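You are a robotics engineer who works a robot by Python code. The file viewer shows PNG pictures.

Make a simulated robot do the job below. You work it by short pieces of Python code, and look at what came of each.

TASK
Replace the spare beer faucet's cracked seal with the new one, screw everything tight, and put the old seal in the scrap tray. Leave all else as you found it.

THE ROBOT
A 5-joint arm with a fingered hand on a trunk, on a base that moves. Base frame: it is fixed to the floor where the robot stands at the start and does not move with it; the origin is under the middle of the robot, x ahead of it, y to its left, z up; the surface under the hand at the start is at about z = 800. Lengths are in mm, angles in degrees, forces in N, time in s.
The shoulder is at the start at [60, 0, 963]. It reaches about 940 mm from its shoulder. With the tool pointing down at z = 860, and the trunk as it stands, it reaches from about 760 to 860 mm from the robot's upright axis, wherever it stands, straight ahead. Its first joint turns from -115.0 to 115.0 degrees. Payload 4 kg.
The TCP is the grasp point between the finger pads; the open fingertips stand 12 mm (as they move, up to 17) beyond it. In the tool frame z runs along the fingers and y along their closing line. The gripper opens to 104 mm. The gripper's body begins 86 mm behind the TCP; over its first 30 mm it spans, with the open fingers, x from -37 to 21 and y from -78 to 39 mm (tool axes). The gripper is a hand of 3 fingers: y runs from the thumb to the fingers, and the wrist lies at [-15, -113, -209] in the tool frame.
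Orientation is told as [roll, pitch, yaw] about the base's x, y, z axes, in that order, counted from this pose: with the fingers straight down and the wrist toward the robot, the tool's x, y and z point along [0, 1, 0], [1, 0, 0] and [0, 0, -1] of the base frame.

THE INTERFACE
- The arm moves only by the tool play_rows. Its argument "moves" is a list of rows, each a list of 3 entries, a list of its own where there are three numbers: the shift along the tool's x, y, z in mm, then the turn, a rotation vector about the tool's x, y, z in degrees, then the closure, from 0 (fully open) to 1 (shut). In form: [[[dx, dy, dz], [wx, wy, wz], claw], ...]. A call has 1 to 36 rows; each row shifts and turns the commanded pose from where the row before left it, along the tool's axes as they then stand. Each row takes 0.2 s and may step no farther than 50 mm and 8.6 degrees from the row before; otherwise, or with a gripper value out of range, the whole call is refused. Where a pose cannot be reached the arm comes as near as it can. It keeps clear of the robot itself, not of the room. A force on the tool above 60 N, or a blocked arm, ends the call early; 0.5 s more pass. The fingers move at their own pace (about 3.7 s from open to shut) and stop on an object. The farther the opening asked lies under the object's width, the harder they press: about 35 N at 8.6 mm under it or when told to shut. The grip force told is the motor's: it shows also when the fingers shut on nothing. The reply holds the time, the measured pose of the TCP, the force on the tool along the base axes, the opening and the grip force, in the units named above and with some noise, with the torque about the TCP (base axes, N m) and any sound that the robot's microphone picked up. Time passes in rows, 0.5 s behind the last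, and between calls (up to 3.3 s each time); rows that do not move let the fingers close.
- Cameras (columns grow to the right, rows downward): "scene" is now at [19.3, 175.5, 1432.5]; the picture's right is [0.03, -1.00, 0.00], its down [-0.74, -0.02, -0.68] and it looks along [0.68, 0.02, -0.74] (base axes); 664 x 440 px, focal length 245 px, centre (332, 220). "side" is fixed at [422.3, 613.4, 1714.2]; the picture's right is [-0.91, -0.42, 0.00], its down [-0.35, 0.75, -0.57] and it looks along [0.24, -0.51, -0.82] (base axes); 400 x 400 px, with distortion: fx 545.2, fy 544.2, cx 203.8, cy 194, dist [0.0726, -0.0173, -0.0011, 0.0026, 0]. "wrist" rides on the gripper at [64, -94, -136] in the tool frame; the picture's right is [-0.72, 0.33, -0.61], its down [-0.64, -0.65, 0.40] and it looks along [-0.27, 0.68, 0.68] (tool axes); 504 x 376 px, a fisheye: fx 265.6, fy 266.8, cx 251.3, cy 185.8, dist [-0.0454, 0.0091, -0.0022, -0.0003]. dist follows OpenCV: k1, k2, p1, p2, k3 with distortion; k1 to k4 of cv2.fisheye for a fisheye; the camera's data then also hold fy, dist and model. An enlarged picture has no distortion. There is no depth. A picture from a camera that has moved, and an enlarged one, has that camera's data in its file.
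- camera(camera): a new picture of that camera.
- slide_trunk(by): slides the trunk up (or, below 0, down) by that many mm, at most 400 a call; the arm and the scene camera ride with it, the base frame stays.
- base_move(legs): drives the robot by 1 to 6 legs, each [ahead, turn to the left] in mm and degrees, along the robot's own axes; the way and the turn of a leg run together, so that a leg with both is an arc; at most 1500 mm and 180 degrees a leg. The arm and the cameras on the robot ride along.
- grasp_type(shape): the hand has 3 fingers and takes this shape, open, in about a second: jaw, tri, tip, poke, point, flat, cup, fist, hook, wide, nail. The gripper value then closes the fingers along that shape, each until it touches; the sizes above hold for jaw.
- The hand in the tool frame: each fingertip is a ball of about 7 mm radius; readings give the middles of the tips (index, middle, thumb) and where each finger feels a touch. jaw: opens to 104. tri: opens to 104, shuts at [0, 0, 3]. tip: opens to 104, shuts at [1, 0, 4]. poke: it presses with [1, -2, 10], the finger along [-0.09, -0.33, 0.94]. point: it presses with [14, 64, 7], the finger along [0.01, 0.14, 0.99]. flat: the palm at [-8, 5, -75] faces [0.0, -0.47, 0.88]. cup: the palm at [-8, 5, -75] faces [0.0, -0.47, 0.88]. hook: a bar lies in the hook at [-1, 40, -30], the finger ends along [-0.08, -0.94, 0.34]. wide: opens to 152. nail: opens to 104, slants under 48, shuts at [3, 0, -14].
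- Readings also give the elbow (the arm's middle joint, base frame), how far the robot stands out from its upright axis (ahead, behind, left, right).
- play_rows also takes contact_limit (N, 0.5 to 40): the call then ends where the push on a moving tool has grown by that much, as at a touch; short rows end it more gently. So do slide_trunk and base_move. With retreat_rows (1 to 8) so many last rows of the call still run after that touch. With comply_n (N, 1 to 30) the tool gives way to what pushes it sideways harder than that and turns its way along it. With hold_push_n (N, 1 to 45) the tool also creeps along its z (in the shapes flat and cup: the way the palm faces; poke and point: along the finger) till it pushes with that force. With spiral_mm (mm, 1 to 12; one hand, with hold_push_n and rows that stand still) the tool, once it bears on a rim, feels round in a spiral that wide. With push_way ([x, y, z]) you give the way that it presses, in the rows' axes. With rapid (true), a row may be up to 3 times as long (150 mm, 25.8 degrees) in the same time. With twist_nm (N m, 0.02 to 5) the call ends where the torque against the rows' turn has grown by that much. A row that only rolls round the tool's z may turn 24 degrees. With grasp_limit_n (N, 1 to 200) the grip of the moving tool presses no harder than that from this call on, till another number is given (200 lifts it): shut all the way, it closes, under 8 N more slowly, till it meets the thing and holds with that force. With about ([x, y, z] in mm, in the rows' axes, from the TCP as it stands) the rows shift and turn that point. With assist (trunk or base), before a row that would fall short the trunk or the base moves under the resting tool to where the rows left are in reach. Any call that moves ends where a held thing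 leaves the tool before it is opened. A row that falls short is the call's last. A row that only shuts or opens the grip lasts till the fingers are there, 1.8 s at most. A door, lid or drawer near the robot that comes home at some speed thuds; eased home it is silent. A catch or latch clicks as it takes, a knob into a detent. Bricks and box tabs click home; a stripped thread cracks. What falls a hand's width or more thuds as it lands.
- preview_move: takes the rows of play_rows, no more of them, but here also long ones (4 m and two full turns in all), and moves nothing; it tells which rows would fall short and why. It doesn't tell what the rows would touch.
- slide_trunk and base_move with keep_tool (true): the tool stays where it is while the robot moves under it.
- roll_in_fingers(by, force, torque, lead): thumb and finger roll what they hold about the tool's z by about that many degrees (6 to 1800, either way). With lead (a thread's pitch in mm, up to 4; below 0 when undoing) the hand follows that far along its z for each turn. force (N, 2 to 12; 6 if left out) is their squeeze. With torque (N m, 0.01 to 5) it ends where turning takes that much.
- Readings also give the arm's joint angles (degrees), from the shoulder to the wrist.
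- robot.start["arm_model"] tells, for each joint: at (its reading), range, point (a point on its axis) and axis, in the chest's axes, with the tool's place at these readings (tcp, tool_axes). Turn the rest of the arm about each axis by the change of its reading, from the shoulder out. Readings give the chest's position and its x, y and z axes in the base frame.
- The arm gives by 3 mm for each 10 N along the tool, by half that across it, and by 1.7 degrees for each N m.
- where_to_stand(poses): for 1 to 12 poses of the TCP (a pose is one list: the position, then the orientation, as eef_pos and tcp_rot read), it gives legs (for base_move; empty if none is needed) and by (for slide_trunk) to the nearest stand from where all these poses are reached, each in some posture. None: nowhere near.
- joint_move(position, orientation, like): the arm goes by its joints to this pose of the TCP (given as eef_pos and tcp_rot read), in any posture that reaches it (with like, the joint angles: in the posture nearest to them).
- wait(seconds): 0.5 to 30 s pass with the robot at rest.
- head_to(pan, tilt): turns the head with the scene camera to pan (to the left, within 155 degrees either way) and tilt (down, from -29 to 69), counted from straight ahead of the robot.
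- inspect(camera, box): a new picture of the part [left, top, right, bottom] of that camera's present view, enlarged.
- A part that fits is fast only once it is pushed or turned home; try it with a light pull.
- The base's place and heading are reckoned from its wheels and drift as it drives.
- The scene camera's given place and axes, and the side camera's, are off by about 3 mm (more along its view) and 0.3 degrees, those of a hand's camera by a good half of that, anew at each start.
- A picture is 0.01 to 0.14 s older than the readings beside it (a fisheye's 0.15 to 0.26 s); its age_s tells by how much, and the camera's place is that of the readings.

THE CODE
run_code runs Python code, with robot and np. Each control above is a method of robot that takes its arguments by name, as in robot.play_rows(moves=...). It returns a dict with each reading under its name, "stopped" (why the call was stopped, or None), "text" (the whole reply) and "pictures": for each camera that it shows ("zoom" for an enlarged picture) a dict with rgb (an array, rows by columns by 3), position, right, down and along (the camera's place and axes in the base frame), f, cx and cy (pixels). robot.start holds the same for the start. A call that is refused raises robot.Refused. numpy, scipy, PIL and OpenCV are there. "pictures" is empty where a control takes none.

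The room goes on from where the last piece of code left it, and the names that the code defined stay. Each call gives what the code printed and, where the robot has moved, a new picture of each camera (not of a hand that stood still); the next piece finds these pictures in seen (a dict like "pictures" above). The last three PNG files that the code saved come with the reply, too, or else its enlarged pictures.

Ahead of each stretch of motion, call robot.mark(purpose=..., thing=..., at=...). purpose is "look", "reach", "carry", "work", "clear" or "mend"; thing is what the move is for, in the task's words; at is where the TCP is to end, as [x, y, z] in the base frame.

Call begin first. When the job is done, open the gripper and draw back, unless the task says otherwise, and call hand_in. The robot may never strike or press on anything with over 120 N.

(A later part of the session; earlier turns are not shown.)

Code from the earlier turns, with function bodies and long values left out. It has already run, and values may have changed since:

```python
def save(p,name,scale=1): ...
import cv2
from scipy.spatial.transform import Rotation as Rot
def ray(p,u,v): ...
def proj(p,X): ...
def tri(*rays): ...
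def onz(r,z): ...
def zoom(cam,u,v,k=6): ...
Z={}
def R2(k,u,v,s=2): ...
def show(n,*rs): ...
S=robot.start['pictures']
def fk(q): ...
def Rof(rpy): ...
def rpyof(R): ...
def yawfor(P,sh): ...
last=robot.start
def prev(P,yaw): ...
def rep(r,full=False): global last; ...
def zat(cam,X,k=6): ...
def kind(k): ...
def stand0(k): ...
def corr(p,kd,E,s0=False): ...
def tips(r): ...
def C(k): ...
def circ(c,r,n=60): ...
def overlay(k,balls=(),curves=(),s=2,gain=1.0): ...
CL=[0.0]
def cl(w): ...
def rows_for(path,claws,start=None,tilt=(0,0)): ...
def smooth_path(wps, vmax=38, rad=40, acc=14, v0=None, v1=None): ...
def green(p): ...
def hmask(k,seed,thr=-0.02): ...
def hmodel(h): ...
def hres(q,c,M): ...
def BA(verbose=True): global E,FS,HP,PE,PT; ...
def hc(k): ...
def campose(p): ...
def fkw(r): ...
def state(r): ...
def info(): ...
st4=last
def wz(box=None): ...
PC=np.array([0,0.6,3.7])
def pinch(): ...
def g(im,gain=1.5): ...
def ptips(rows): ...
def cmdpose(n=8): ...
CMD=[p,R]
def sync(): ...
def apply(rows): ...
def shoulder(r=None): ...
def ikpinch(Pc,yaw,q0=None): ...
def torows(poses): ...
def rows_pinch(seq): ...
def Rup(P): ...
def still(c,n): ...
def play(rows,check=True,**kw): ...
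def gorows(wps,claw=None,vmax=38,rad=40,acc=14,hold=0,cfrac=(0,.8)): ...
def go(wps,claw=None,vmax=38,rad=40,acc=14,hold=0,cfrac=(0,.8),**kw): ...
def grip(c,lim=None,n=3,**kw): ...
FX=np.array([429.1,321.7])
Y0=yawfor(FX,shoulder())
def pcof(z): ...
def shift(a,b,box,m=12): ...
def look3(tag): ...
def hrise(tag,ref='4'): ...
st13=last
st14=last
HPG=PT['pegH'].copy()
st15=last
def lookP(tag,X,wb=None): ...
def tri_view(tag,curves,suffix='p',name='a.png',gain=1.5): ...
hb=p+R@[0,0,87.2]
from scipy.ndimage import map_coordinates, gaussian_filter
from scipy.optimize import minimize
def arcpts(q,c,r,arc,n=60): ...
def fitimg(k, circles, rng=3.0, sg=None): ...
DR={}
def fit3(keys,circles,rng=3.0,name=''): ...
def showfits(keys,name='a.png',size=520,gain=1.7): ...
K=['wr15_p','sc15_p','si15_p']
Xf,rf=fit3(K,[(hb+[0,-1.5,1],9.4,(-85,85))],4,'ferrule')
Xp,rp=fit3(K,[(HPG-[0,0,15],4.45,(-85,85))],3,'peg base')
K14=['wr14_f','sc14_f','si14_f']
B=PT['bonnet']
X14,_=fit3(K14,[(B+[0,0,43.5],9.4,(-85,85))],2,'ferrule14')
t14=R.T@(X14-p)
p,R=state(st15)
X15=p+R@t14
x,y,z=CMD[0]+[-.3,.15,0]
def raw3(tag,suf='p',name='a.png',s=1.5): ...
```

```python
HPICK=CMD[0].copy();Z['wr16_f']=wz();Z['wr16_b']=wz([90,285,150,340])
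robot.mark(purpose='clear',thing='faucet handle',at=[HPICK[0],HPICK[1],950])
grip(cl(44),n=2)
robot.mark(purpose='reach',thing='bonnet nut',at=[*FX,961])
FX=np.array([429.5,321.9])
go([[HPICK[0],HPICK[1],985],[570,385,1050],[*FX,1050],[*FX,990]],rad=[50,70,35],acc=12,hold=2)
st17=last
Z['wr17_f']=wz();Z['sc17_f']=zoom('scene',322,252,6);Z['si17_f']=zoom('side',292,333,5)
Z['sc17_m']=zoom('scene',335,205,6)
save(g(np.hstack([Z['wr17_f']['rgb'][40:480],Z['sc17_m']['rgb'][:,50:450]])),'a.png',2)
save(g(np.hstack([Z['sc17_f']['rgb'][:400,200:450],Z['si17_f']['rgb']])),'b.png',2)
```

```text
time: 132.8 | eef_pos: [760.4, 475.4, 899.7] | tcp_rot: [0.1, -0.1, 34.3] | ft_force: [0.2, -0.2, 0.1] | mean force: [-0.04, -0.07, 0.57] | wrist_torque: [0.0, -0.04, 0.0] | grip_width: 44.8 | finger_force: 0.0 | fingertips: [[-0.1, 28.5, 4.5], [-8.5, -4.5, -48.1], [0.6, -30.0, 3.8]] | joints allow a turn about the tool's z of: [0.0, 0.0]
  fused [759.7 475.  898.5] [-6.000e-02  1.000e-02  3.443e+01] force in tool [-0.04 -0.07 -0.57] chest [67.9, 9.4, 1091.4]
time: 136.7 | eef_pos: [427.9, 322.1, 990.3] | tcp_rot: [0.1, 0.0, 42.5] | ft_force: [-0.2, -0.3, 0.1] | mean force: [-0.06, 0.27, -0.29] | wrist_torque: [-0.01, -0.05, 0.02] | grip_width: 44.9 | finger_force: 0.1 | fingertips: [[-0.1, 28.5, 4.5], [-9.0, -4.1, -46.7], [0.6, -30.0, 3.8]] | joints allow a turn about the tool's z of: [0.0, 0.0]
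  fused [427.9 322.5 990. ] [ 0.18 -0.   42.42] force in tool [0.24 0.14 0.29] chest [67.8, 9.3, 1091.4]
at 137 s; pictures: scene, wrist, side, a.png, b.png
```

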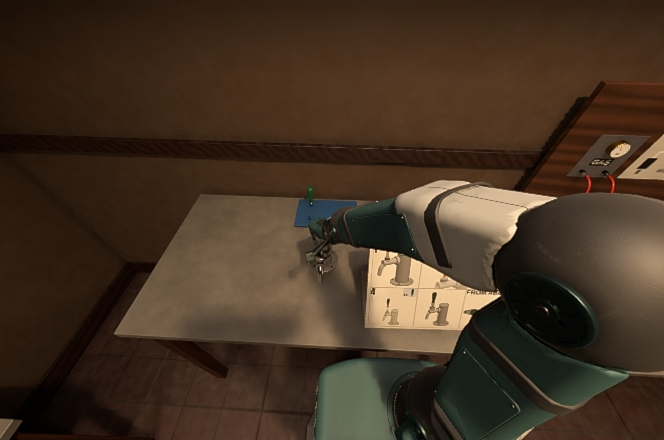

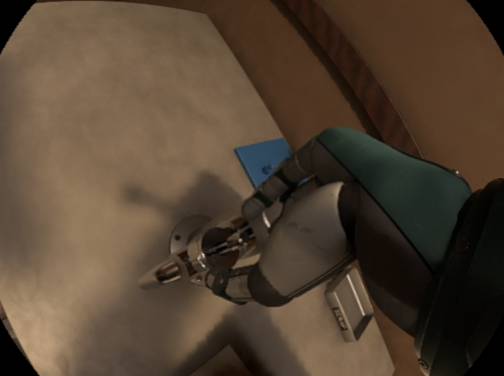

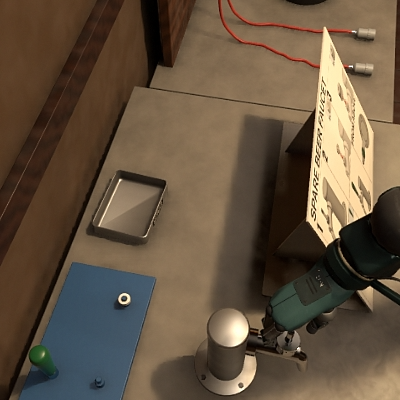

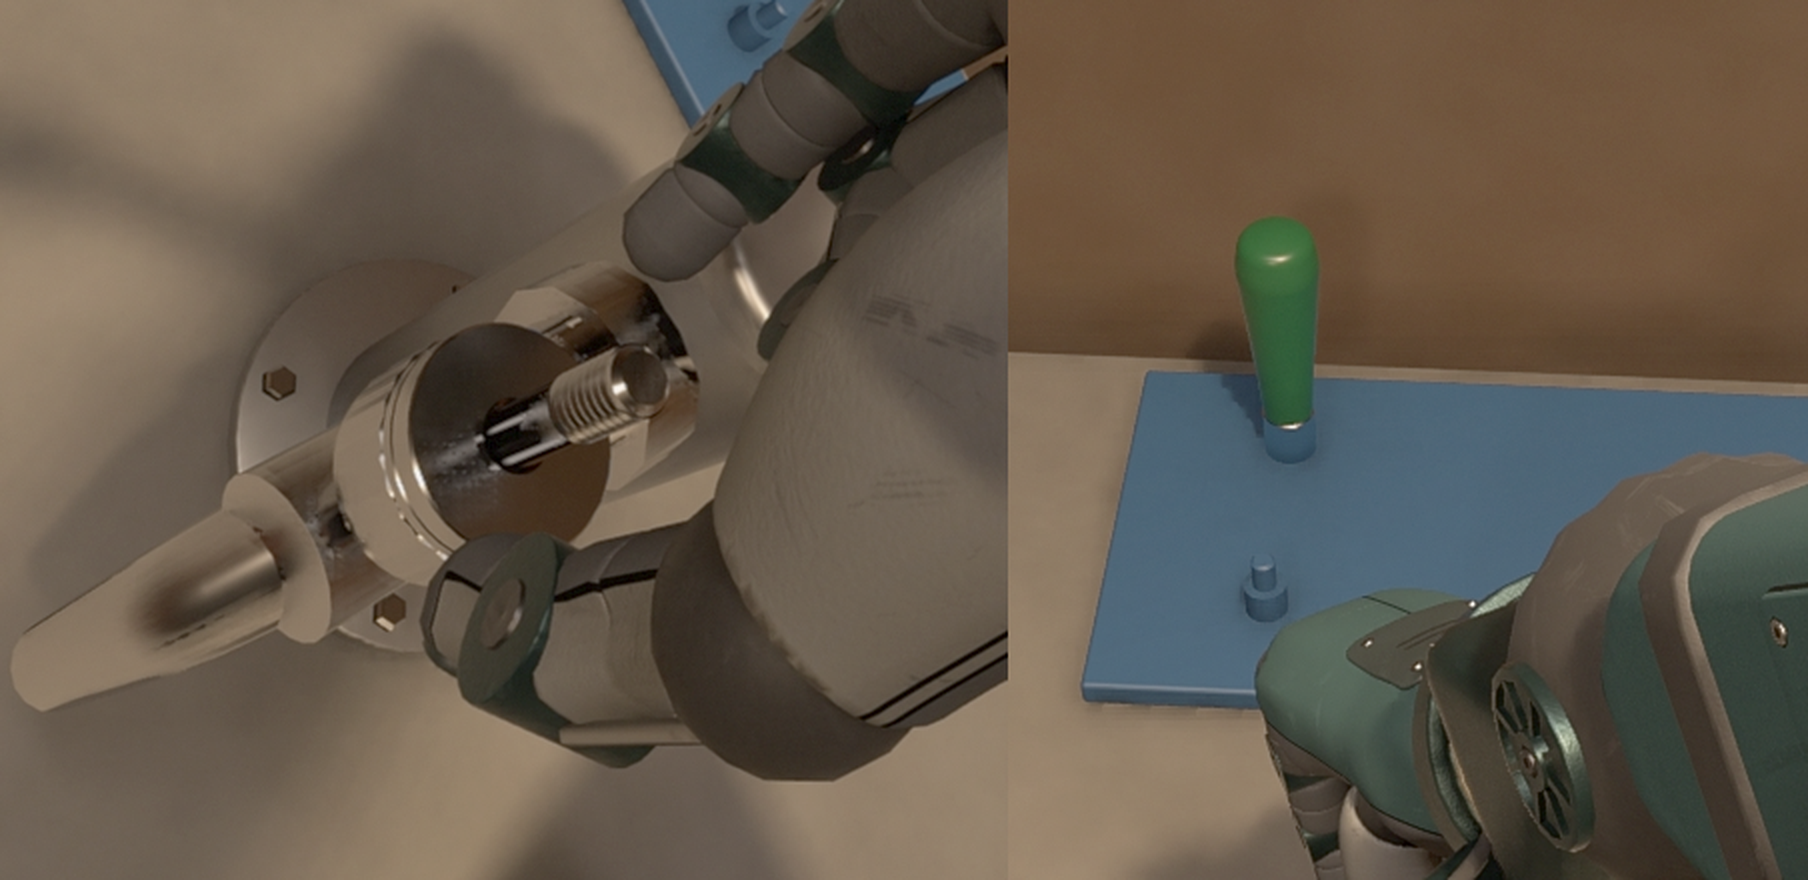

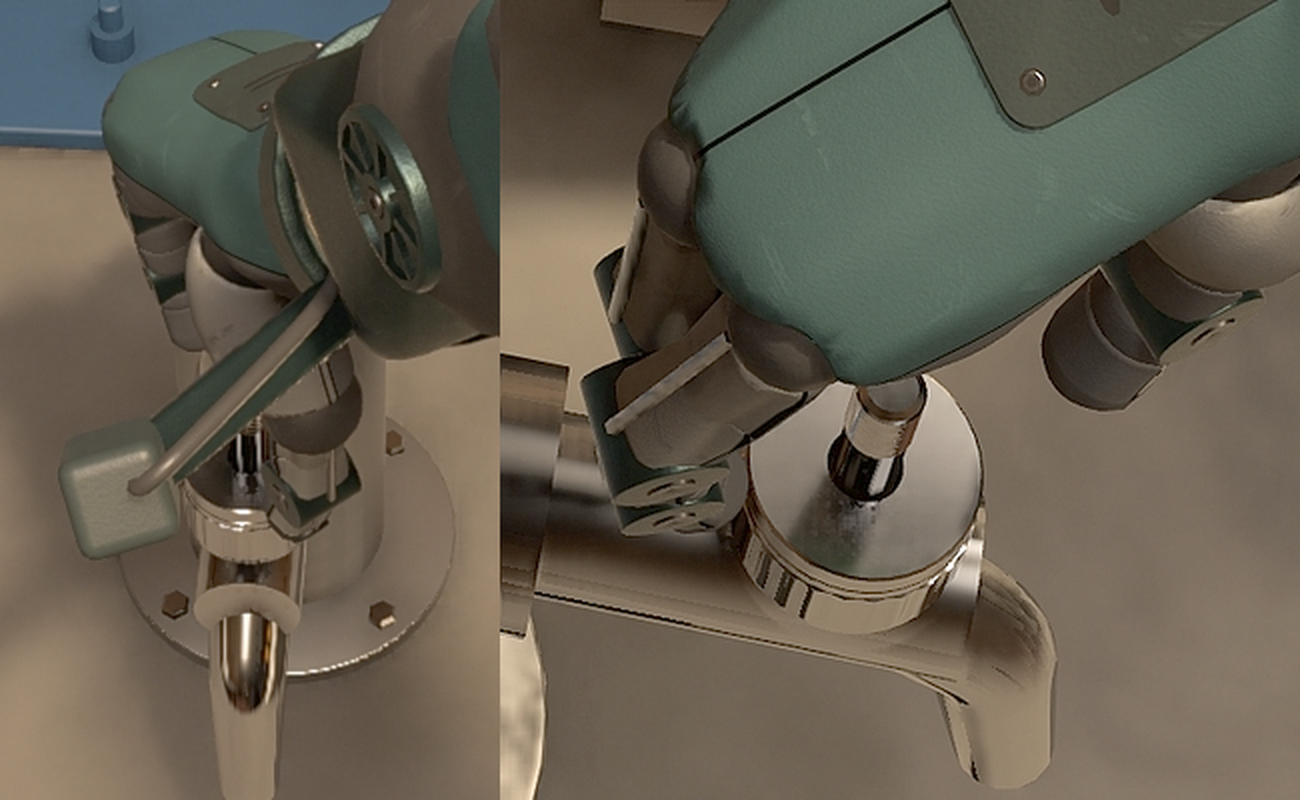

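```python
K=['wr17_f','si17_f']
for rr in(15.8,16,16.2,16.4,16.6): print(rr,[round(fitimg(k,[(B,rr,(-180,180))],2)[3],3) for k in K])
Xb,_=fit3(K,[(B,16.2,(-180,180))],2,'bonnet')
Xs,_=fit3(K,[(B+[0,0,32],3.9,(-180,180))],2,'stem top')
showfits(K)
RCT=Rot.from_rotvec([-38.82,47.94,134.39],degrees=True).as_matrix();PCT=np.array([64.7,-94,-136.1])
def toolcam(k):
    q=dict(Z[k]);assert abs(q['along'][2]-(state(last)[1]@RCT)[2,2])<.2
    q.update(position=PCT,right=RCT[:,0],down=RCT[:,1],along=RCT[:,2]);return corr(q,1,E)
def onplane(r,ax,v): o,d=r;return o+d*(v-o[ax])/d[ax]
q=toolcam('wr17_f')
for x in(-2,-5,-8): print('middle DIP',onplane(ray(q,800/2,(310+80)/2),0,x).round(1),'PIP',onplane(ray(q,855/2,(152+80)/2),0,x-3).round(1))
for k,st in(('wr4_f',st4),('wr13_f',st13),('wr14_f',st14),('wr17_f',st17)):
    _,u,_,_=fitimg(k,[(B,16.2,(-130,130))],2);p,R=state(st)
    o,d=ray(toolcam(k),*u);X=onz((p+R@o,R@d),B[2]);print(k,'bonnet by wrist',X.round(2),'in tool',(R.T@(X-p)).round(2))
sg,_=tri(ray(C('sc1_f'),1249/2,216/2),ray(corr(S['side'],2,E),307,222));print('sign',sg)
for d in(-25,0,25):
    p,R,qq=ikpinch(pcof(962),Y0+d);w=p+R@[-15,-113,-209];f=p+R@[-15,-71,-153]
    print(d,qq.round(1),'wrist',w.round(),np.linalg.norm(w-sg).round(),'flange',f.round(),np.linalg.norm(f-sg).round(),'stem in tool',(R.T@(Xs-p)).round(1))
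```

```text
15.8 [np.float64(0.922), np.float64(1.105)]
16 [np.float64(0.979), np.float64(1.236)]
16.2 [np.float64(1.074), np.float64(1.254)]
16.4 [np.float64(1.167), np.float64(1.226)]
16.6 [np.float64(1.119), np.float64(1.179)]
bonnet [429.44 322.39 967.32] [0.3 0.3]
stem top [428.69 322.7  997.98] [0.36 0.36]
middle DIP [ -2.    2.8 -33.1] PIP [ -5.   34.7 -28.2]
middle DIP [ -5.    7.1 -28.4] PIP [ -8.   40.2 -23.5]
middle DIP [ -8.   11.4 -23.6] PIP [-11.   45.7 -18.7]
wr4_f bonnet by wrist [429.58 321.91 965.92] in tool [ -0.43   1.15 103.8 ]
wr13_f bonnet by wrist [429.61 322.56 965.92] in tool [ -0.14   0.66 109.48]
wr14_f bonnet by wrist [430.07 323.09 965.92] in tool [ -0.17   1.   130.98]
wr17_f bonnet by wrist [428.78 322.91 965.92] in tool [-0.37  0.99 24.08]
sign [ 462.21680129  191.19101244 1065.21233225]
-25 [-26.5   3.4   0.  142.3   0.   -6.5  29. ] wrist [ 347.  210. 1155.] 148.0 flange [ 381.  240. 1102.] 101.0 stem in tool [ 13.3  -0.5 -33.7]
0 [-28.6   4.3   0.  137.4   0.    1.3  -0. ] wrist [ 357.  234. 1171.] 156.0 flange [ 387.  263. 1115.] 115.0 stem in tool [  1.1  -0.1 -36. ]
25 [-31.3   3.6   0.  139.7   0.   -3.9 -28.5] wrist [ 339.  237. 1165.] 165.0 flange [ 371.  269. 1112.] 129.0 stem in tool [-11.1   0.5 -34.4]
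at 137 s; pictures: a.png
```

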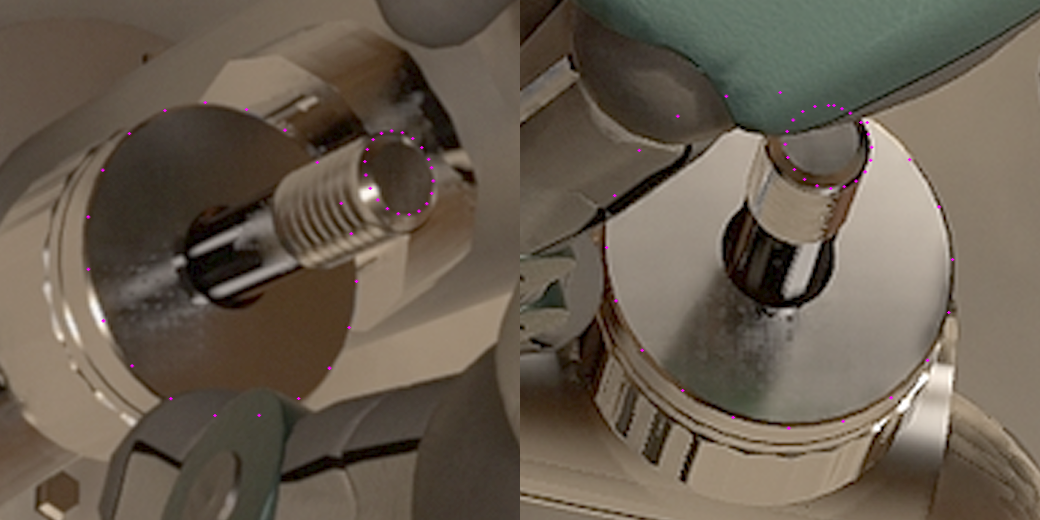

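```python
from scipy.optimize import brentq
WR=np.array([-15,-113.4,-209.3]);AX=np.array([0,.6018,.7986])
def pose(Pc,roll):
    # Pc: where the TCP would be with the hand upright; the hand leans about the pinch line by roll
    Pc=np.array(Pc,float);sh=shoulder();y0=yawfor(Pc,sh);c=Pc+Rof([0,0,y0])@PC
    def f(y):
        R=Rof([roll,0,y]);w=(c+R@(WR-PC))[:2]-sh;a=R@AX;return w[0]*a[1]-w[1]*a[0]
    R=Rof([roll,0,brentq(f,y0-60,y0+60)]);return c-R@PC,R
def cur():
    p,R=CMD;c=p+R@PC;return c-Rup(c)@PC,rpyof(R)[0]
def gorows(wps,claw=None,roll=None,vmax=38,rad=40,acc=14,hold=0,cfrac=(0,.8),rfrac=(0,1)):
    P0,r0=cur();path=smooth_path([P0]+list(wps),vmax,rad,acc)
    n=len(path);c1=CL[0] if claw is None else claw;r1=r0 if roll is None else roll
    u=np.arange(1,n+1)/n
    t=np.clip((u-cfrac[0])/(cfrac[1]-cfrac[0]),0,1);s=np.clip((u-rfrac[0])/(rfrac[1]-rfrac[0]),0,1);s=.5*s+.5*(3*s*s-2*s**3)
    return torows([(*pose(P,r),c) for P,r,c in zip(path,r0+(r1-r0)*s,CL[0]+(c1-CL[0])*t)])+still(c1,hold)
def go(wps,claw=None,roll=None,vmax=38,rad=40,acc=14,hold=0,cfrac=(0,.8),rfrac=(0,1),**kw):
    return play(gorows(wps,claw,roll,vmax,rad,acc,hold,cfrac,rfrac),**kw)
def turnrows(roll,n,claw=None,to=None):
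    P0,r0=cur();s=np.arange(1,n+1)/n;s=.5*s+.5*(3*s*s-2*s**3);c=CL[0] if claw is None else claw
    P1=P0 if to is None else np.array(to,float)
    return torows([(*pose(P0+(P1-P0)*k,r0+(roll-r0)*k),c) for k in s])
FX=np.array([429.9,322.1]);ZB=962.0
print(cur(),[rpyof(pose([*FX,ZB],r)[1]).round(1) for r in(25,5,3,0)],ikpinch(pcof(ZB),rpyof(pose([*FX,ZB],25)[1])[2])[2])
robot.mark(purpose='reach',thing='bonnet nut',at=[*FX,ZB])
go([[*FX,ZB]],roll=25,vmax=4.5,acc=4,hold=1,contact_limit=5)
def bonnet_in_tool(tag,z=None):
    k='wr%s_f'%tag;z=z or B[2];_,u,U,s=fitimg(k,[([B[0],B[1],z],16.4,(-180,180))],2.5);p,R=state(last);DR[k]=[U]
    o,d=ray(toolcam(k),*u);X=onz((p+R@o,R@d),z);c=p+R@[-.2,.45,3.7]
    print('  axis minus pinch (base)',(X-c)[:2].round(2),'score',round(s,2));return (X-c)[:2]
Z['wr18_f']=wz();bonnet_in_tool('18');showfits(['wr18_f'],'b.png');save(g(Z['wr18_f']['rgb']),'a.png',1.5)
```

```text
(array([429.5, 321.9, 990. ]), np.float64(-6.3611093629270335e-15)) [array([25. ,  0. , 10.8]), array([ 5. ,  0. , 35.4]), array([ 3. ,  0. , 38.3]), array([ 0. ,  0. , 42.7])] [-25.99614666   3.36170294   0.         145.05418879   0.
 -12.05094033  37.77682924]
time: 138.7 | eef_pos: [430.8, 321.2, 961.6] | tcp_rot: [24.8, -0.1, 10.8] | ft_force: [-0.2, 1.1, -0.2] | wrist_torque: [0.0, -0.05, 0.03] | grip_width: 44.9 | finger_force: 0.3 | fingertips: [[-0.1, 28.5, 4.5], [-9.0, -4.1, -46.7], [0.6, -30.0, 3.8]] | joints allow a turn about the tool's z of: [0.0, 0.0]
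  fused [429.6 321.2 962.1] [24.98 -0.2  10.79] force in tool [0.93 0.01 0.65] chest [67.9, 9.3, 1091.4]
  axis minus pinch (base) [ 0.24 -1.21] score 1.2
at 139 s; pictures: scene, wrist, side, b.png, a.png
```

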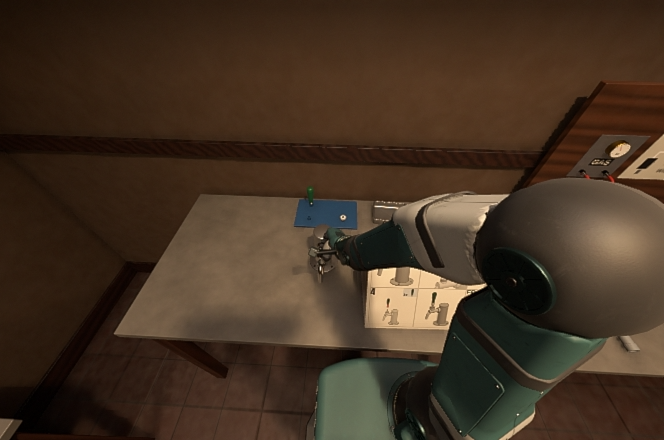

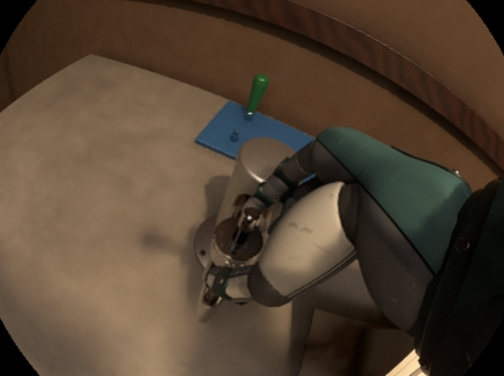

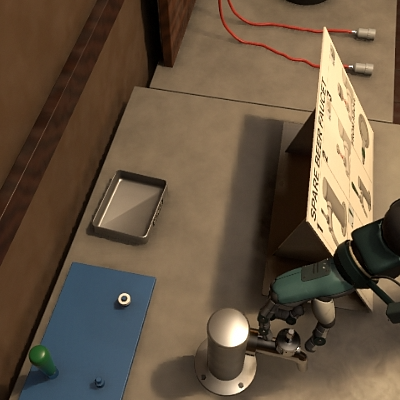

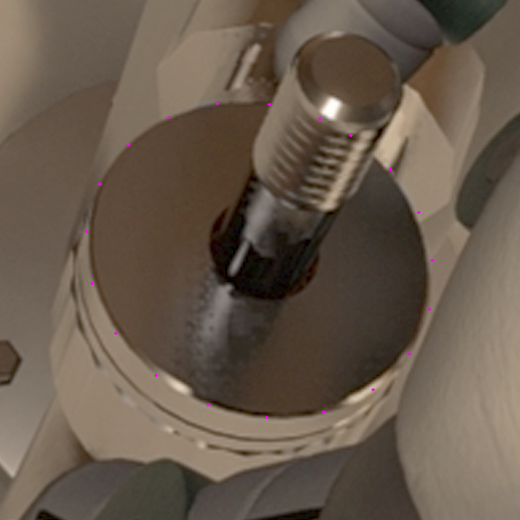

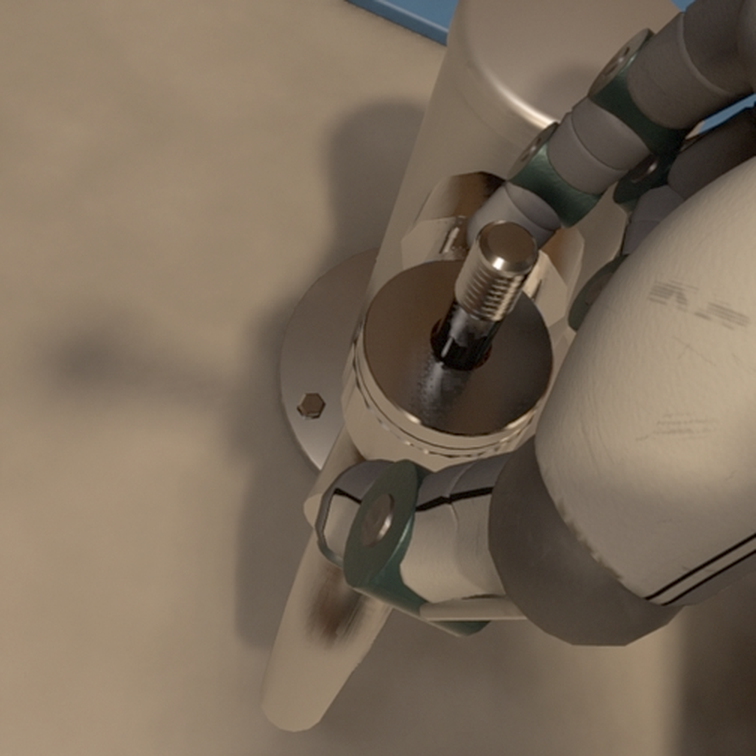

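```python
Z['sc18_f']=zoom('scene',322,252,6);Z['si18_f']=zoom('side',292,333,5)
play(turnrows(25,1,claw=cl(38),to=[FX[0]+.1,FX[1]-.9,ZB])+still(1.0,2),grasp_limit_n=30)
robot.mark(purpose='work',thing='bonnet nut',at=[*FX,ZB])
play(turnrows(13,5))
if np.linalg.norm(last['ft_force'])<15: play(turnrows(3,5,to=[FX[0]+.1,FX[1]-.5,ZB]))
look3('19');raw3('19','f')
```

```text
time: 140.2 | eef_pos: [430.1, 319.6, 963.2] | tcp_rot: [24.7, -0.2, 10.9] | ft_force: [2.0, -2.1, 2.7] | mean force: [0.54, -1.93, 0.56] | wrist_torque: [0.0, 0.0, 0.03] | grip_width: 27.6 | finger_force: 16.4 | fingertips: [[-0.4, 20.3, 4.5], [-8.6, -3.4, -53.5], [-1.6, -20.7, 2.1]] | touch: [[0.9, 17.0, 4.2], -, [-0.5, -16.3, 3.0]] | joints allow a turn about the tool's z of: [0.0, 0.0]
  fused [429.8 320.1 962.9] [24.88 -0.27 10.83] force in tool [-1.58  0.17 -1.35] chest [68.0, 9.0, 1091.4]
time: 141.6 | eef_pos: [430.3, 318.8, 962.0] | tcp_rot: [13.0, -0.2, 24.2] | ft_force: [2.2, -5.9, 1.4] | wrist_torque: [0.06, -0.02, 0.01] | grip_width: 25.8 | finger_force: 30.6 | fingertips: [[1.0, 20.3, 4.2], [-8.5, -1.5, -57.9], [-0.9, -19.5, 1.6]] | touch: [[2.1, 17.9, 4.1], -, [0.8, -15.0, 2.8]] | joints allow a turn about the tool's z of: [0.0, 0.0]
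  fused [429.9 319.6 962.1] [13.01 -0.1  24.19] force in tool [-5.81 -0.41 -2.78] chest [68.2, 8.8, 1091.4]
time: 142.9 | eef_pos: [431.2, 320.3, 962.8] | tcp_rot: [3.0, -0.1, 38.1] | ft_force: [6.8, -7.9, 0.6] | wrist_torque: [0.04, -0.05, -0.02] | grip_width: 25.0 | finger_force: 30.3 | fingertips: [[1.0, 20.3, 4.2], [-8.5, -1.5, -57.9], [0.0, -20.2, 2.6]] | touch: [[1.4, 16.5, 3.6], -, [1.2, -15.9, 2.8]] | joints allow a turn about the tool's z of: [0.0, 0.0]
  fused [430.7 320.9 962.6] [ 3.03 -0.1  38.13] force in tool [-10.37   0.47  -1.15] chest [69.4, 9.1, 1091.5]
at 143 s; pictures: scene, wrist, side, a.png
```

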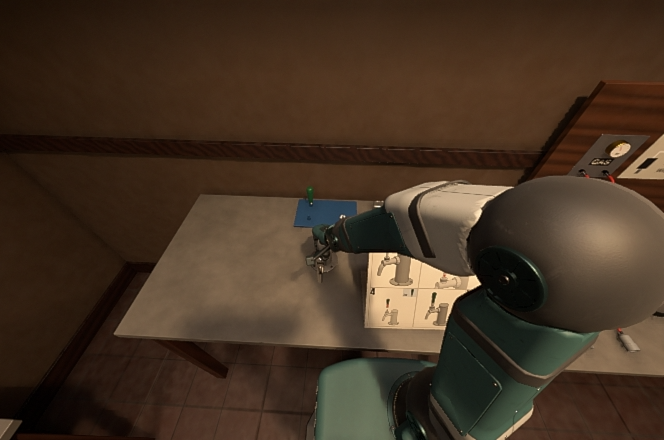

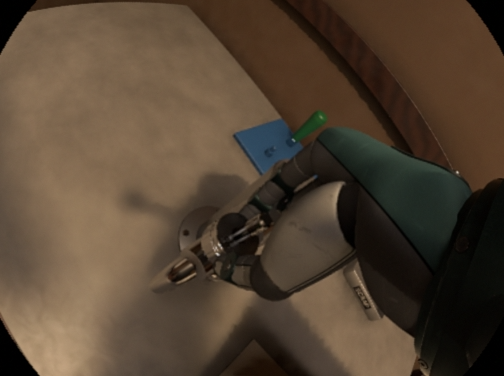

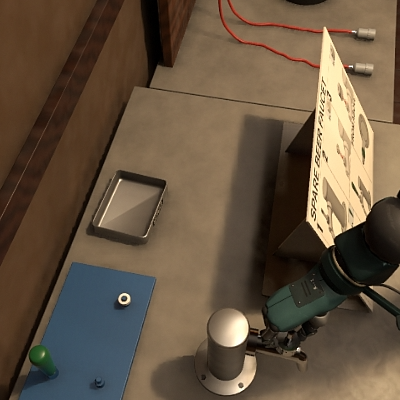

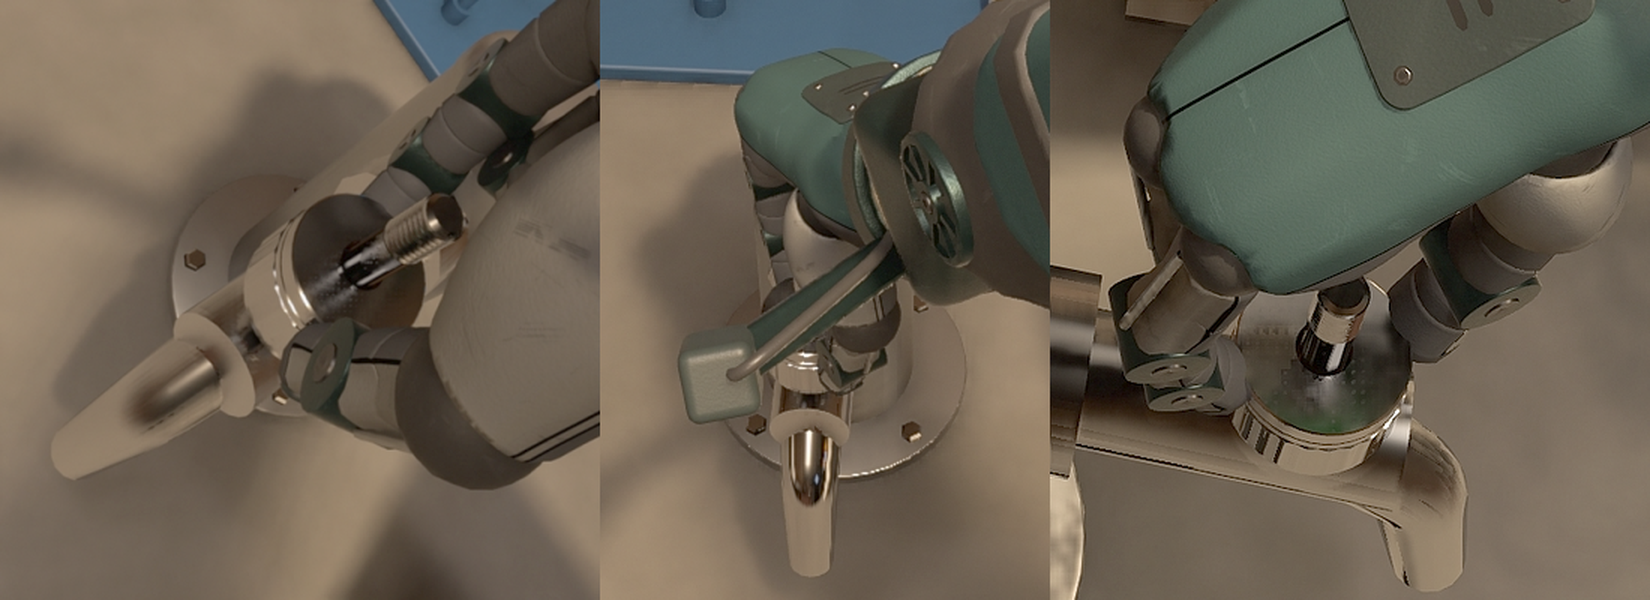

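```python
play(still(cl(42),1)+turnrows(4,1,claw=cl(42)),grasp_limit_n=12)
look3('20')
for rr in(15.8,16,16.2,16.4): print(rr,round(fitimg('wr20_f',[(B,rr,(-180,180))],2.5)[3],3))
d=bonnet_in_tool('20');showfits(['wr20_f'],'b.png')
save(g(np.hstack([Z['si%s_f'%t]['rgb'][215:330,105:255] for t in('14','18','19','20')])),'a.png',3)
```

```text
time: 144.8 | eef_pos: [429.7, 322.0, 962.2] | tcp_rot: [4.0, -0.1, 36.8] | ft_force: [0.0, 0.5, -0.1] | wrist_torque: [-0.01, 0.01, -0.02] | grip_width: 44.3 | finger_force: 0.1 | fingertips: [[-0.7, 27.7, 4.0], [-8.9, -3.2, -46.8], [0.2, -30.1, 2.2]] | joints allow a turn about the tool's z of: [0.0, 0.0]
  fused [430.8 321.9 962.4] [ 3.99 -0.11 36.78] force in tool [0.39 0.3  0.13] chest [69.8, 8.3, 1091.0]
15.8 1.049
16 1.179
16.2 1.287
16.4 1.316
  axis minus pinch (base) [-0.25 -0.1 ] score 1.32
at 145 s; pictures: scene, wrist, side, b.png, a.png
```

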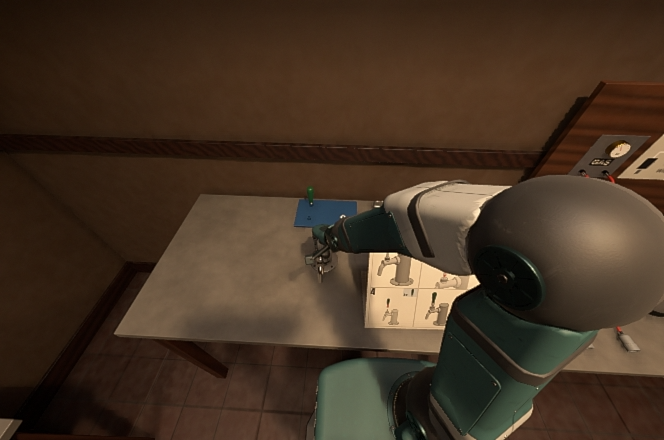

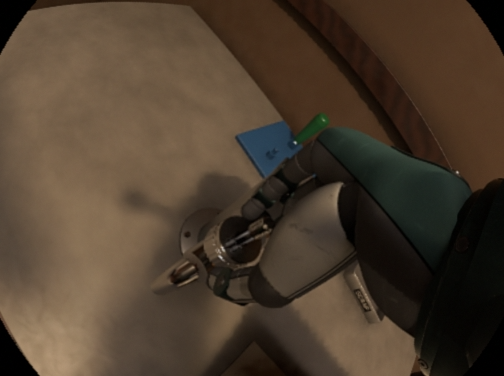

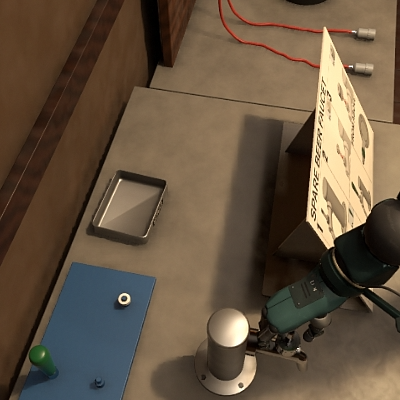

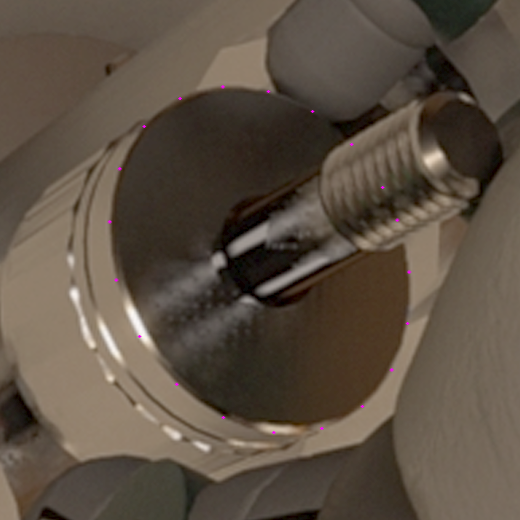

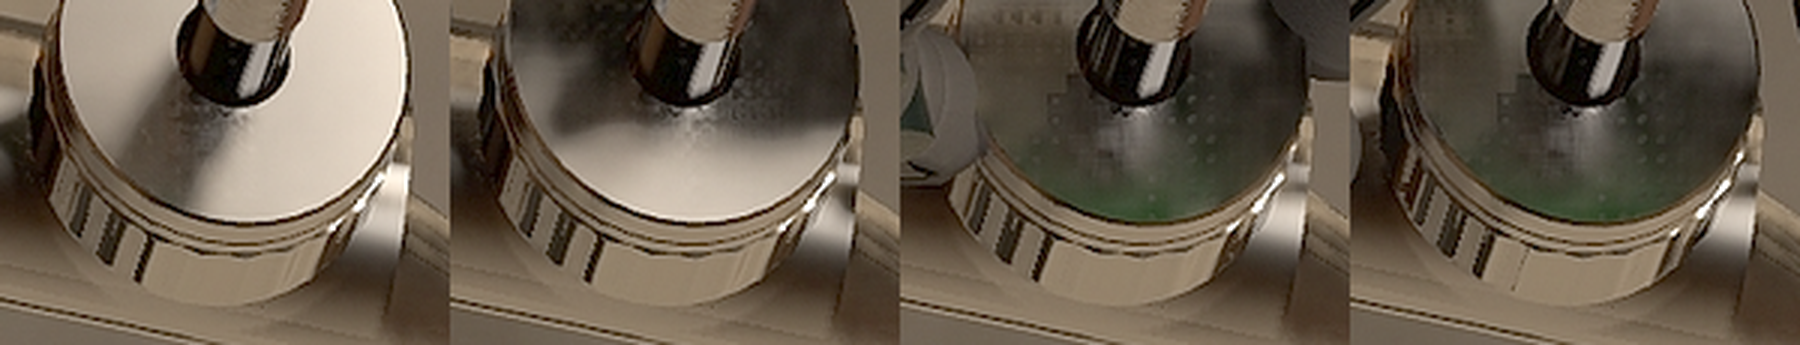

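```python
def brise(tag,guess=0,ref='20'):
    # side camera is fixed: follow the groove band and the lower edge of the nut
    a=Z['si%s_f'%ref];b=Z['si%s_f'%tag];s1,c1=shift(a,b,(150,284,205,320),20)
    dz=(proj(a,[*FX,959])-proj(a,[*FX,958]))[0];h=s1@dz/(dz@dz);ac=(dz[0]*s1[1]-dz[1]*s1[0])/np.linalg.norm(dz)
    # wrist camera: nut top against stem top
    k='wr%s_f'%tag;p,R=state(last);q=toolcam(k)
    _,u,U,s=fitimg(k,[(B+[0,0,h],16.3,(-180,180))],2.5);_,u2,U2,s2=fitimg(k,[(B+[0,0,31],3.8,(-180,180))],2.0);DR[k]=[U,U2]
    o,d=ray(q,*u2);St=onz((p+R@o,R@d),B[2]+31);o,d=ray(q,*u);X,e=tri((p+R@o,R@d),(St,np.array([0,0,1.])))
    print('   side rise %.2f across %.2f px (%.2f) | wrist rise %.2f off %.2f'%(h,ac,c1,X[2]-B[2],2*e[0]));return h,X[2]-B[2],ac
brise('20')
robot.mark(purpose='work',thing='bonnet nut',at=[*FX,ZB])
r=rep(robot.roll_in_fingers(by=-330,force=7));info()
look3('21');brise('21');raw3('21','f')
```

```text
side rise 0.00 across 0.00 px (1.00) | wrist rise 1.38 off 0.67
time: 168.2 | eef_pos: [429.6, 322.1, 962.1] | tcp_rot: [4.0, -0.1, 36.8] | ft_force: [0.3, -0.1, 0.4] | mean force: [0.85, 0.42, 0.07] | wrist_torque: [0.01, -0.02, -0.01] | grip_width: 41.0 | finger_force: 0.0 | fingertips: [[-0.5, 25.8, 3.7], [-8.3, -3.0, -47.7], [0.4, -28.8, 2.4]] | fingers rolled: -328.0 | strokes: 10
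  fused [430.6 321.8 961.8] [ 3.980e+00 -1.000e-02  3.678e+01] force in tool [-0.17  0.93 -0.08] chest [69.8, 8.3, 1091.0]
   side rise 2.02 across 0.66 px (0.93) | wrist rise 2.93 off 0.26
at 168 s; pictures: scene, wrist, side, a.png
```

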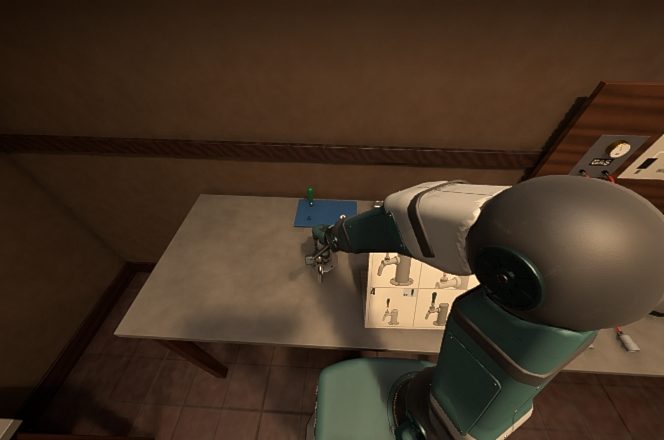

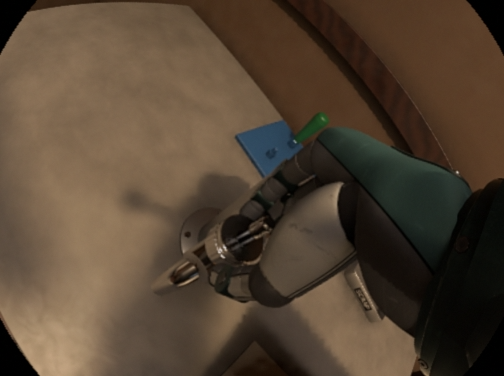

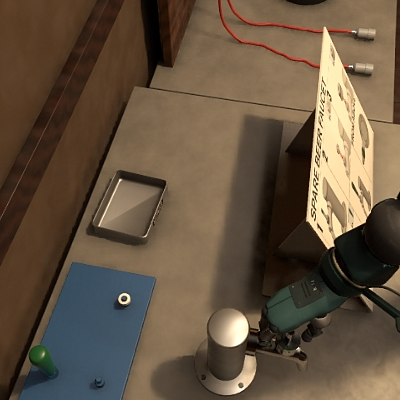

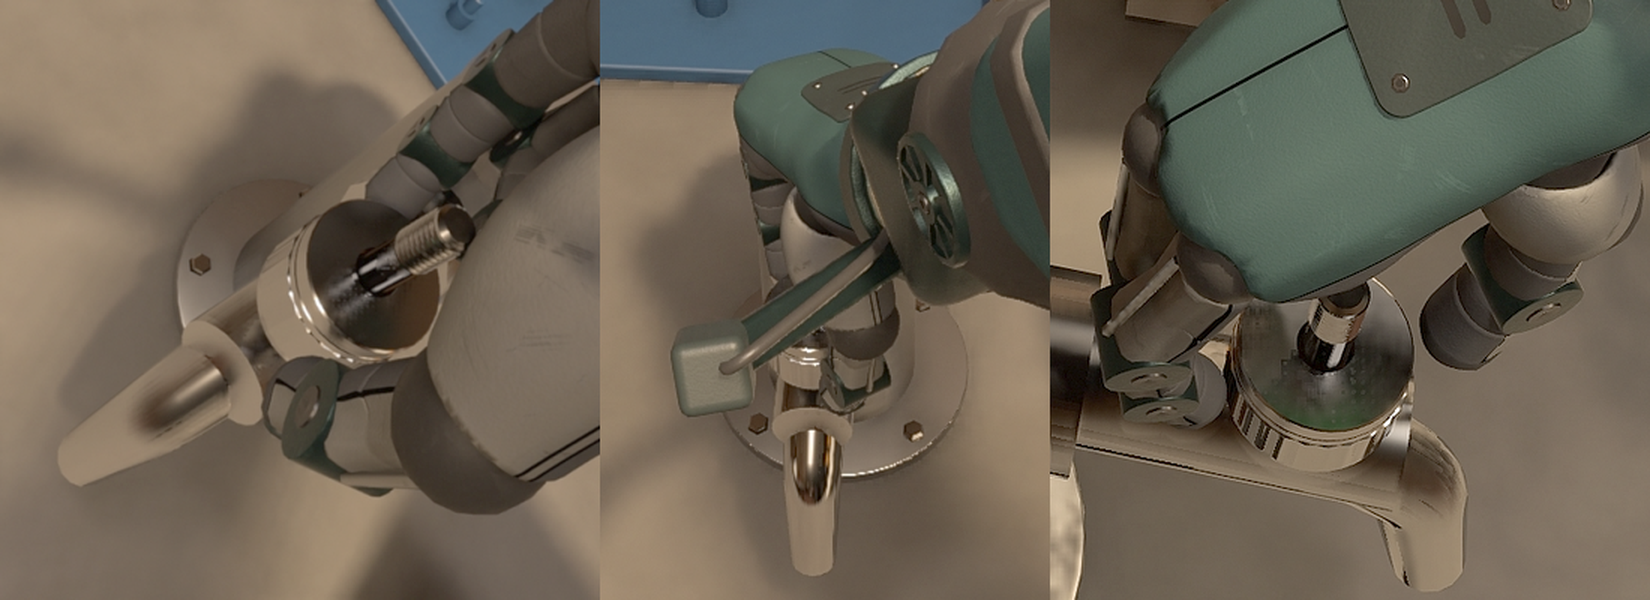

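```python
def wrise(a,b):
    A=Z['wr%s_f'%a];Bq=Z['wr%s_f'%b];s1,c1=shift(A,Bq,(236,195,272,275),16);s2,c2=shift(A,Bq,(140,200,190,300),8)
    q=C('wr%s_f'%a);dz=(proj(q,B+[-16,0,1])-proj(q,B+[-16,0,0]))[0];d=s1-s2
    h=d@dz/(dz@dz);print('   step by wrist %.2f across %.2f px'%(h,(dz[0]*d[1]-dz[1]*d[0])/np.linalg.norm(dz)),round(c1,2),round(c2,2));return h
wrise('20','21')
for i in range(22,27):
    r=rep(robot.roll_in_fingers(by=-195,force=7))
    look3(str(i));brise(str(i));h=wrise(str(i-1),str(i))
    if h<0.8 or r['stopped']: break
raw3(str(i),'f')
```

```text
step by wrist 1.97 across -0.71 px 0.96 0.99
time: 185.1 | eef_pos: [429.6, 322.1, 962.2] | tcp_rot: [4.0, -0.1, 36.8] | ft_force: [0.2, -0.5, 0.1] | mean force: [0.38, -0.42, 0.1] | wrist_torque: [-0.02, -0.01, 0.0] | grip_width: 37.6 | finger_force: 0.1 | fingertips: [[1.2, 25.2, 3.5], [-8.6, -3.7, -50.8], [-0.1, -25.4, 2.7]] | touch: [-, [-2.5, 0.0, -31.5], -] | fingers rolled: -193.0 | strokes: 7
   side rise 3.04 across -0.08 px (0.80) | wrist rise 3.65 off 0.46
   step by wrist 1.12 across -0.16 px 0.92 1.0
time: 202.1 | eef_pos: [429.6, 322.1, 962.2] | tcp_rot: [4.0, -0.1, 36.8] | ft_force: [0.5, 0.2, 0.2] | mean force: [0.35, -0.41, 0.08] | wrist_torque: [0.01, 0.03, 0.0] | grip_width: 36.5 | finger_force: 0.0 | fingertips: [[0.1, 25.7, 3.5], [-8.1, -3.6, -52.5], [-0.1, -25.4, 2.7]] | touch: [-, [-1.6, -0.2, -32.0], -] | fingers rolled: -194.0 | strokes: 7
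   side rise 4.27 across 0.68 px (0.93) | wrist rise 5.43 off 0.69
   step by wrist 1.12 across -0.16 px 0.9 1.0
time: 219.0 | eef_pos: [429.6, 322.1, 962.2] | tcp_rot: [4.0, -0.1, 36.8] | ft_force: [-0.1, -0.3, -1.0] | mean force: [-0.47, -0.7, 0.04] | wrist_torque: [0.0, 0.02, -0.01] | grip_width: 37.3 | finger_force: 0.1 | fingertips: [[0.1, 25.7, 3.5], [-9.3, -3.9, -52.1], [0.8, -26.0, 2.8]] | touch: [-, [-2.7, -0.6, -32.1], -] | fingers rolled: -197.0 | strokes: 7
   side rise 5.21 across -1.08 px (0.79) | wrist rise 5.86 off 0.97
   step by wrist 0.56 across 1.65 px 0.87 1.0
at 219 s; pictures: scene, wrist, side, a.png
```

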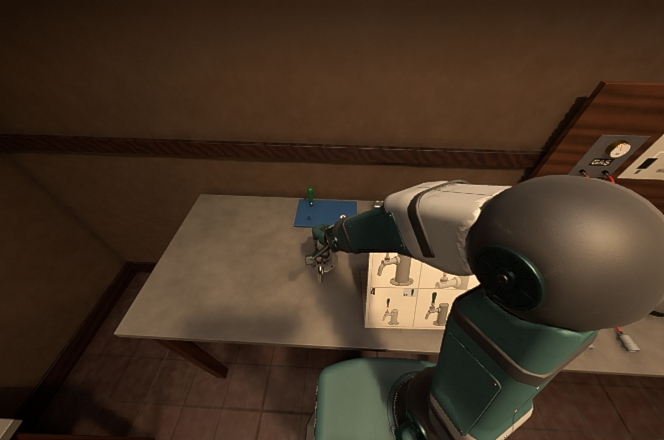

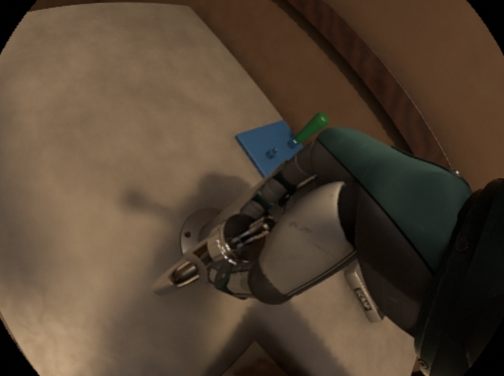

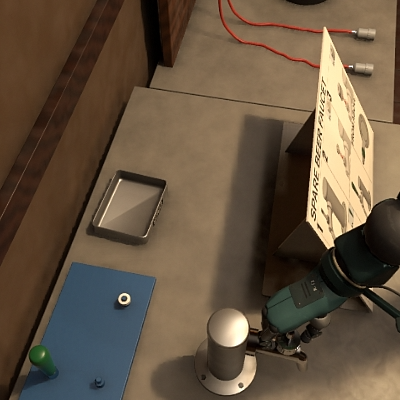

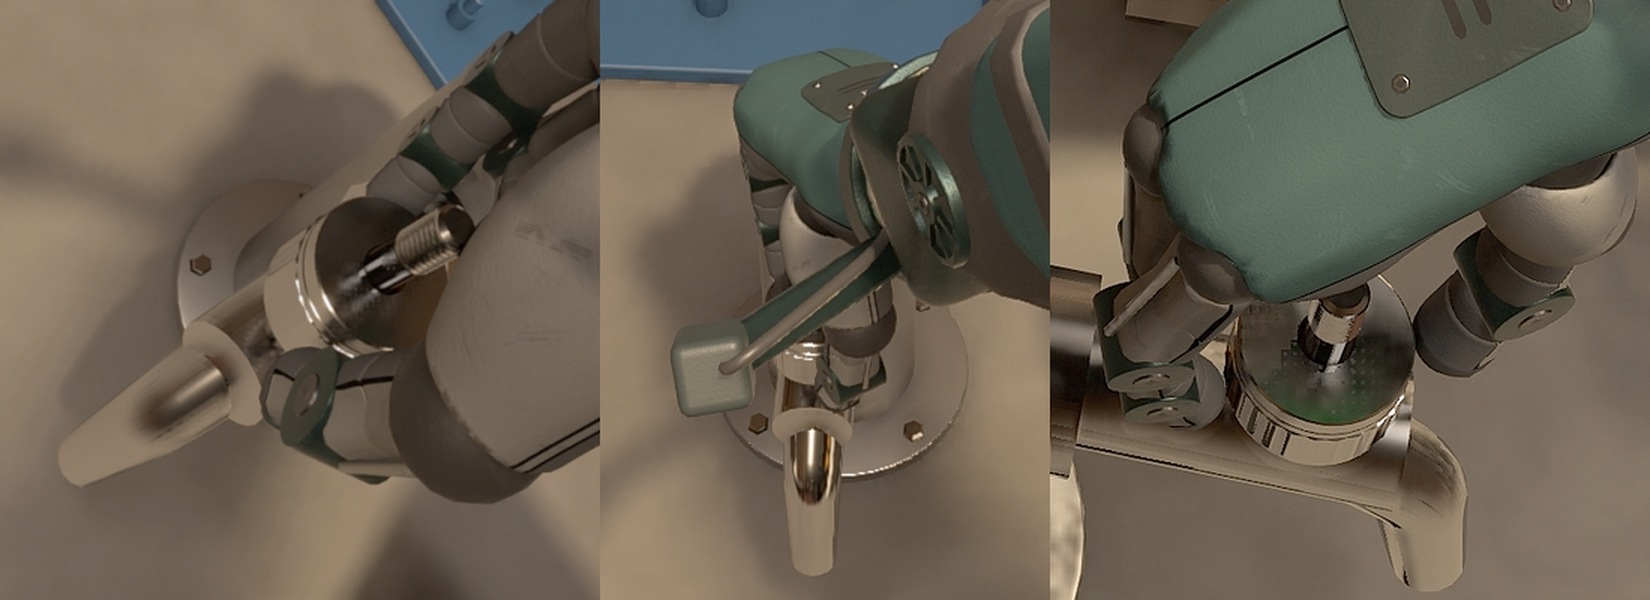

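```python
sync();P,r0=cur();print(P,r0)
robot.mark(purpose='carry',thing='bonnet nut',at=[PT['pegB'][0],PT['pegB'][1],827])
FXB=np.array([P[0]-.15,P[1]-.1])
play(turnrows(4,1,claw=cl(38),to=[*FXB,966])+still(1.0,2),grasp_limit_n=7)
st25=last;look3('25');BON=cur()[0];bonnet_in_tool('25',B[2]+4.6)
r=go([[*FXB,1028]],vmax=5,acc=4,contact_limit=4)
st26=last;look3('26');raw3('26','f',s=1.7)
```

```text
cmd [430.24 321.47 962.2 ] [ 4.   -0.   36.77]
[430.1247991  321.6316949  962.21388443] 3.9966916826717096
time: 220.7 | eef_pos: [430.5, 322.2, 966.1] | tcp_rot: [3.9, 0.0, 36.8] | ft_force: [0.2, 0.3, 0.2] | mean force: [0.57, 0.96, -0.4] | wrist_torque: [0.01, 0.01, 0.03] | grip_width: 30.9 | finger_force: 7.0 | fingertips: [[0.1, 20.6, 3.8], [-9.1, -3.6, -54.0], [0.4, -21.8, 2.5]] | touch: [[1.2, 15.7, 3.1], -, [-0.6, -15.5, 2.6]] | joints allow a turn about the tool's z of: [0.0, 0.0]
  fused [431.3 321.5 965.7] [ 3.93 -0.11 36.76] force in tool [0.4  1.03 0.43] chest [69.9, 8.3, 1091.0]
  axis minus pinch (base) [-0.32  0.21] score 1.05
time: 223.9 | eef_pos: [430.5, 321.9, 1028.1] | tcp_rot: [3.9, 0.0, 36.8] | ft_force: [0.8, -0.9, 0.6] | wrist_torque: [0.0, -0.03, 0.0] | grip_width: 30.9 | finger_force: 7.2 | fingertips: [[0.1, 20.6, 3.8], [-9.4, -2.8, -59.1], [0.4, -21.8, 2.5]] | touch: [[0.9, 16.5, 4.0], -, [-1.0, -15.5, 1.1]] | joints allow a turn about the tool's z of: [0.0, 0.0]
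  fused [ 431.   321.1 1027.5] [ 3.920e+00 -1.000e-02  3.676e+01] force in tool [-1.16  0.1  -0.68] chest [69.9, 8.3, 1091.0]
at 224 s; pictures: scene, wrist, side, a.png
```

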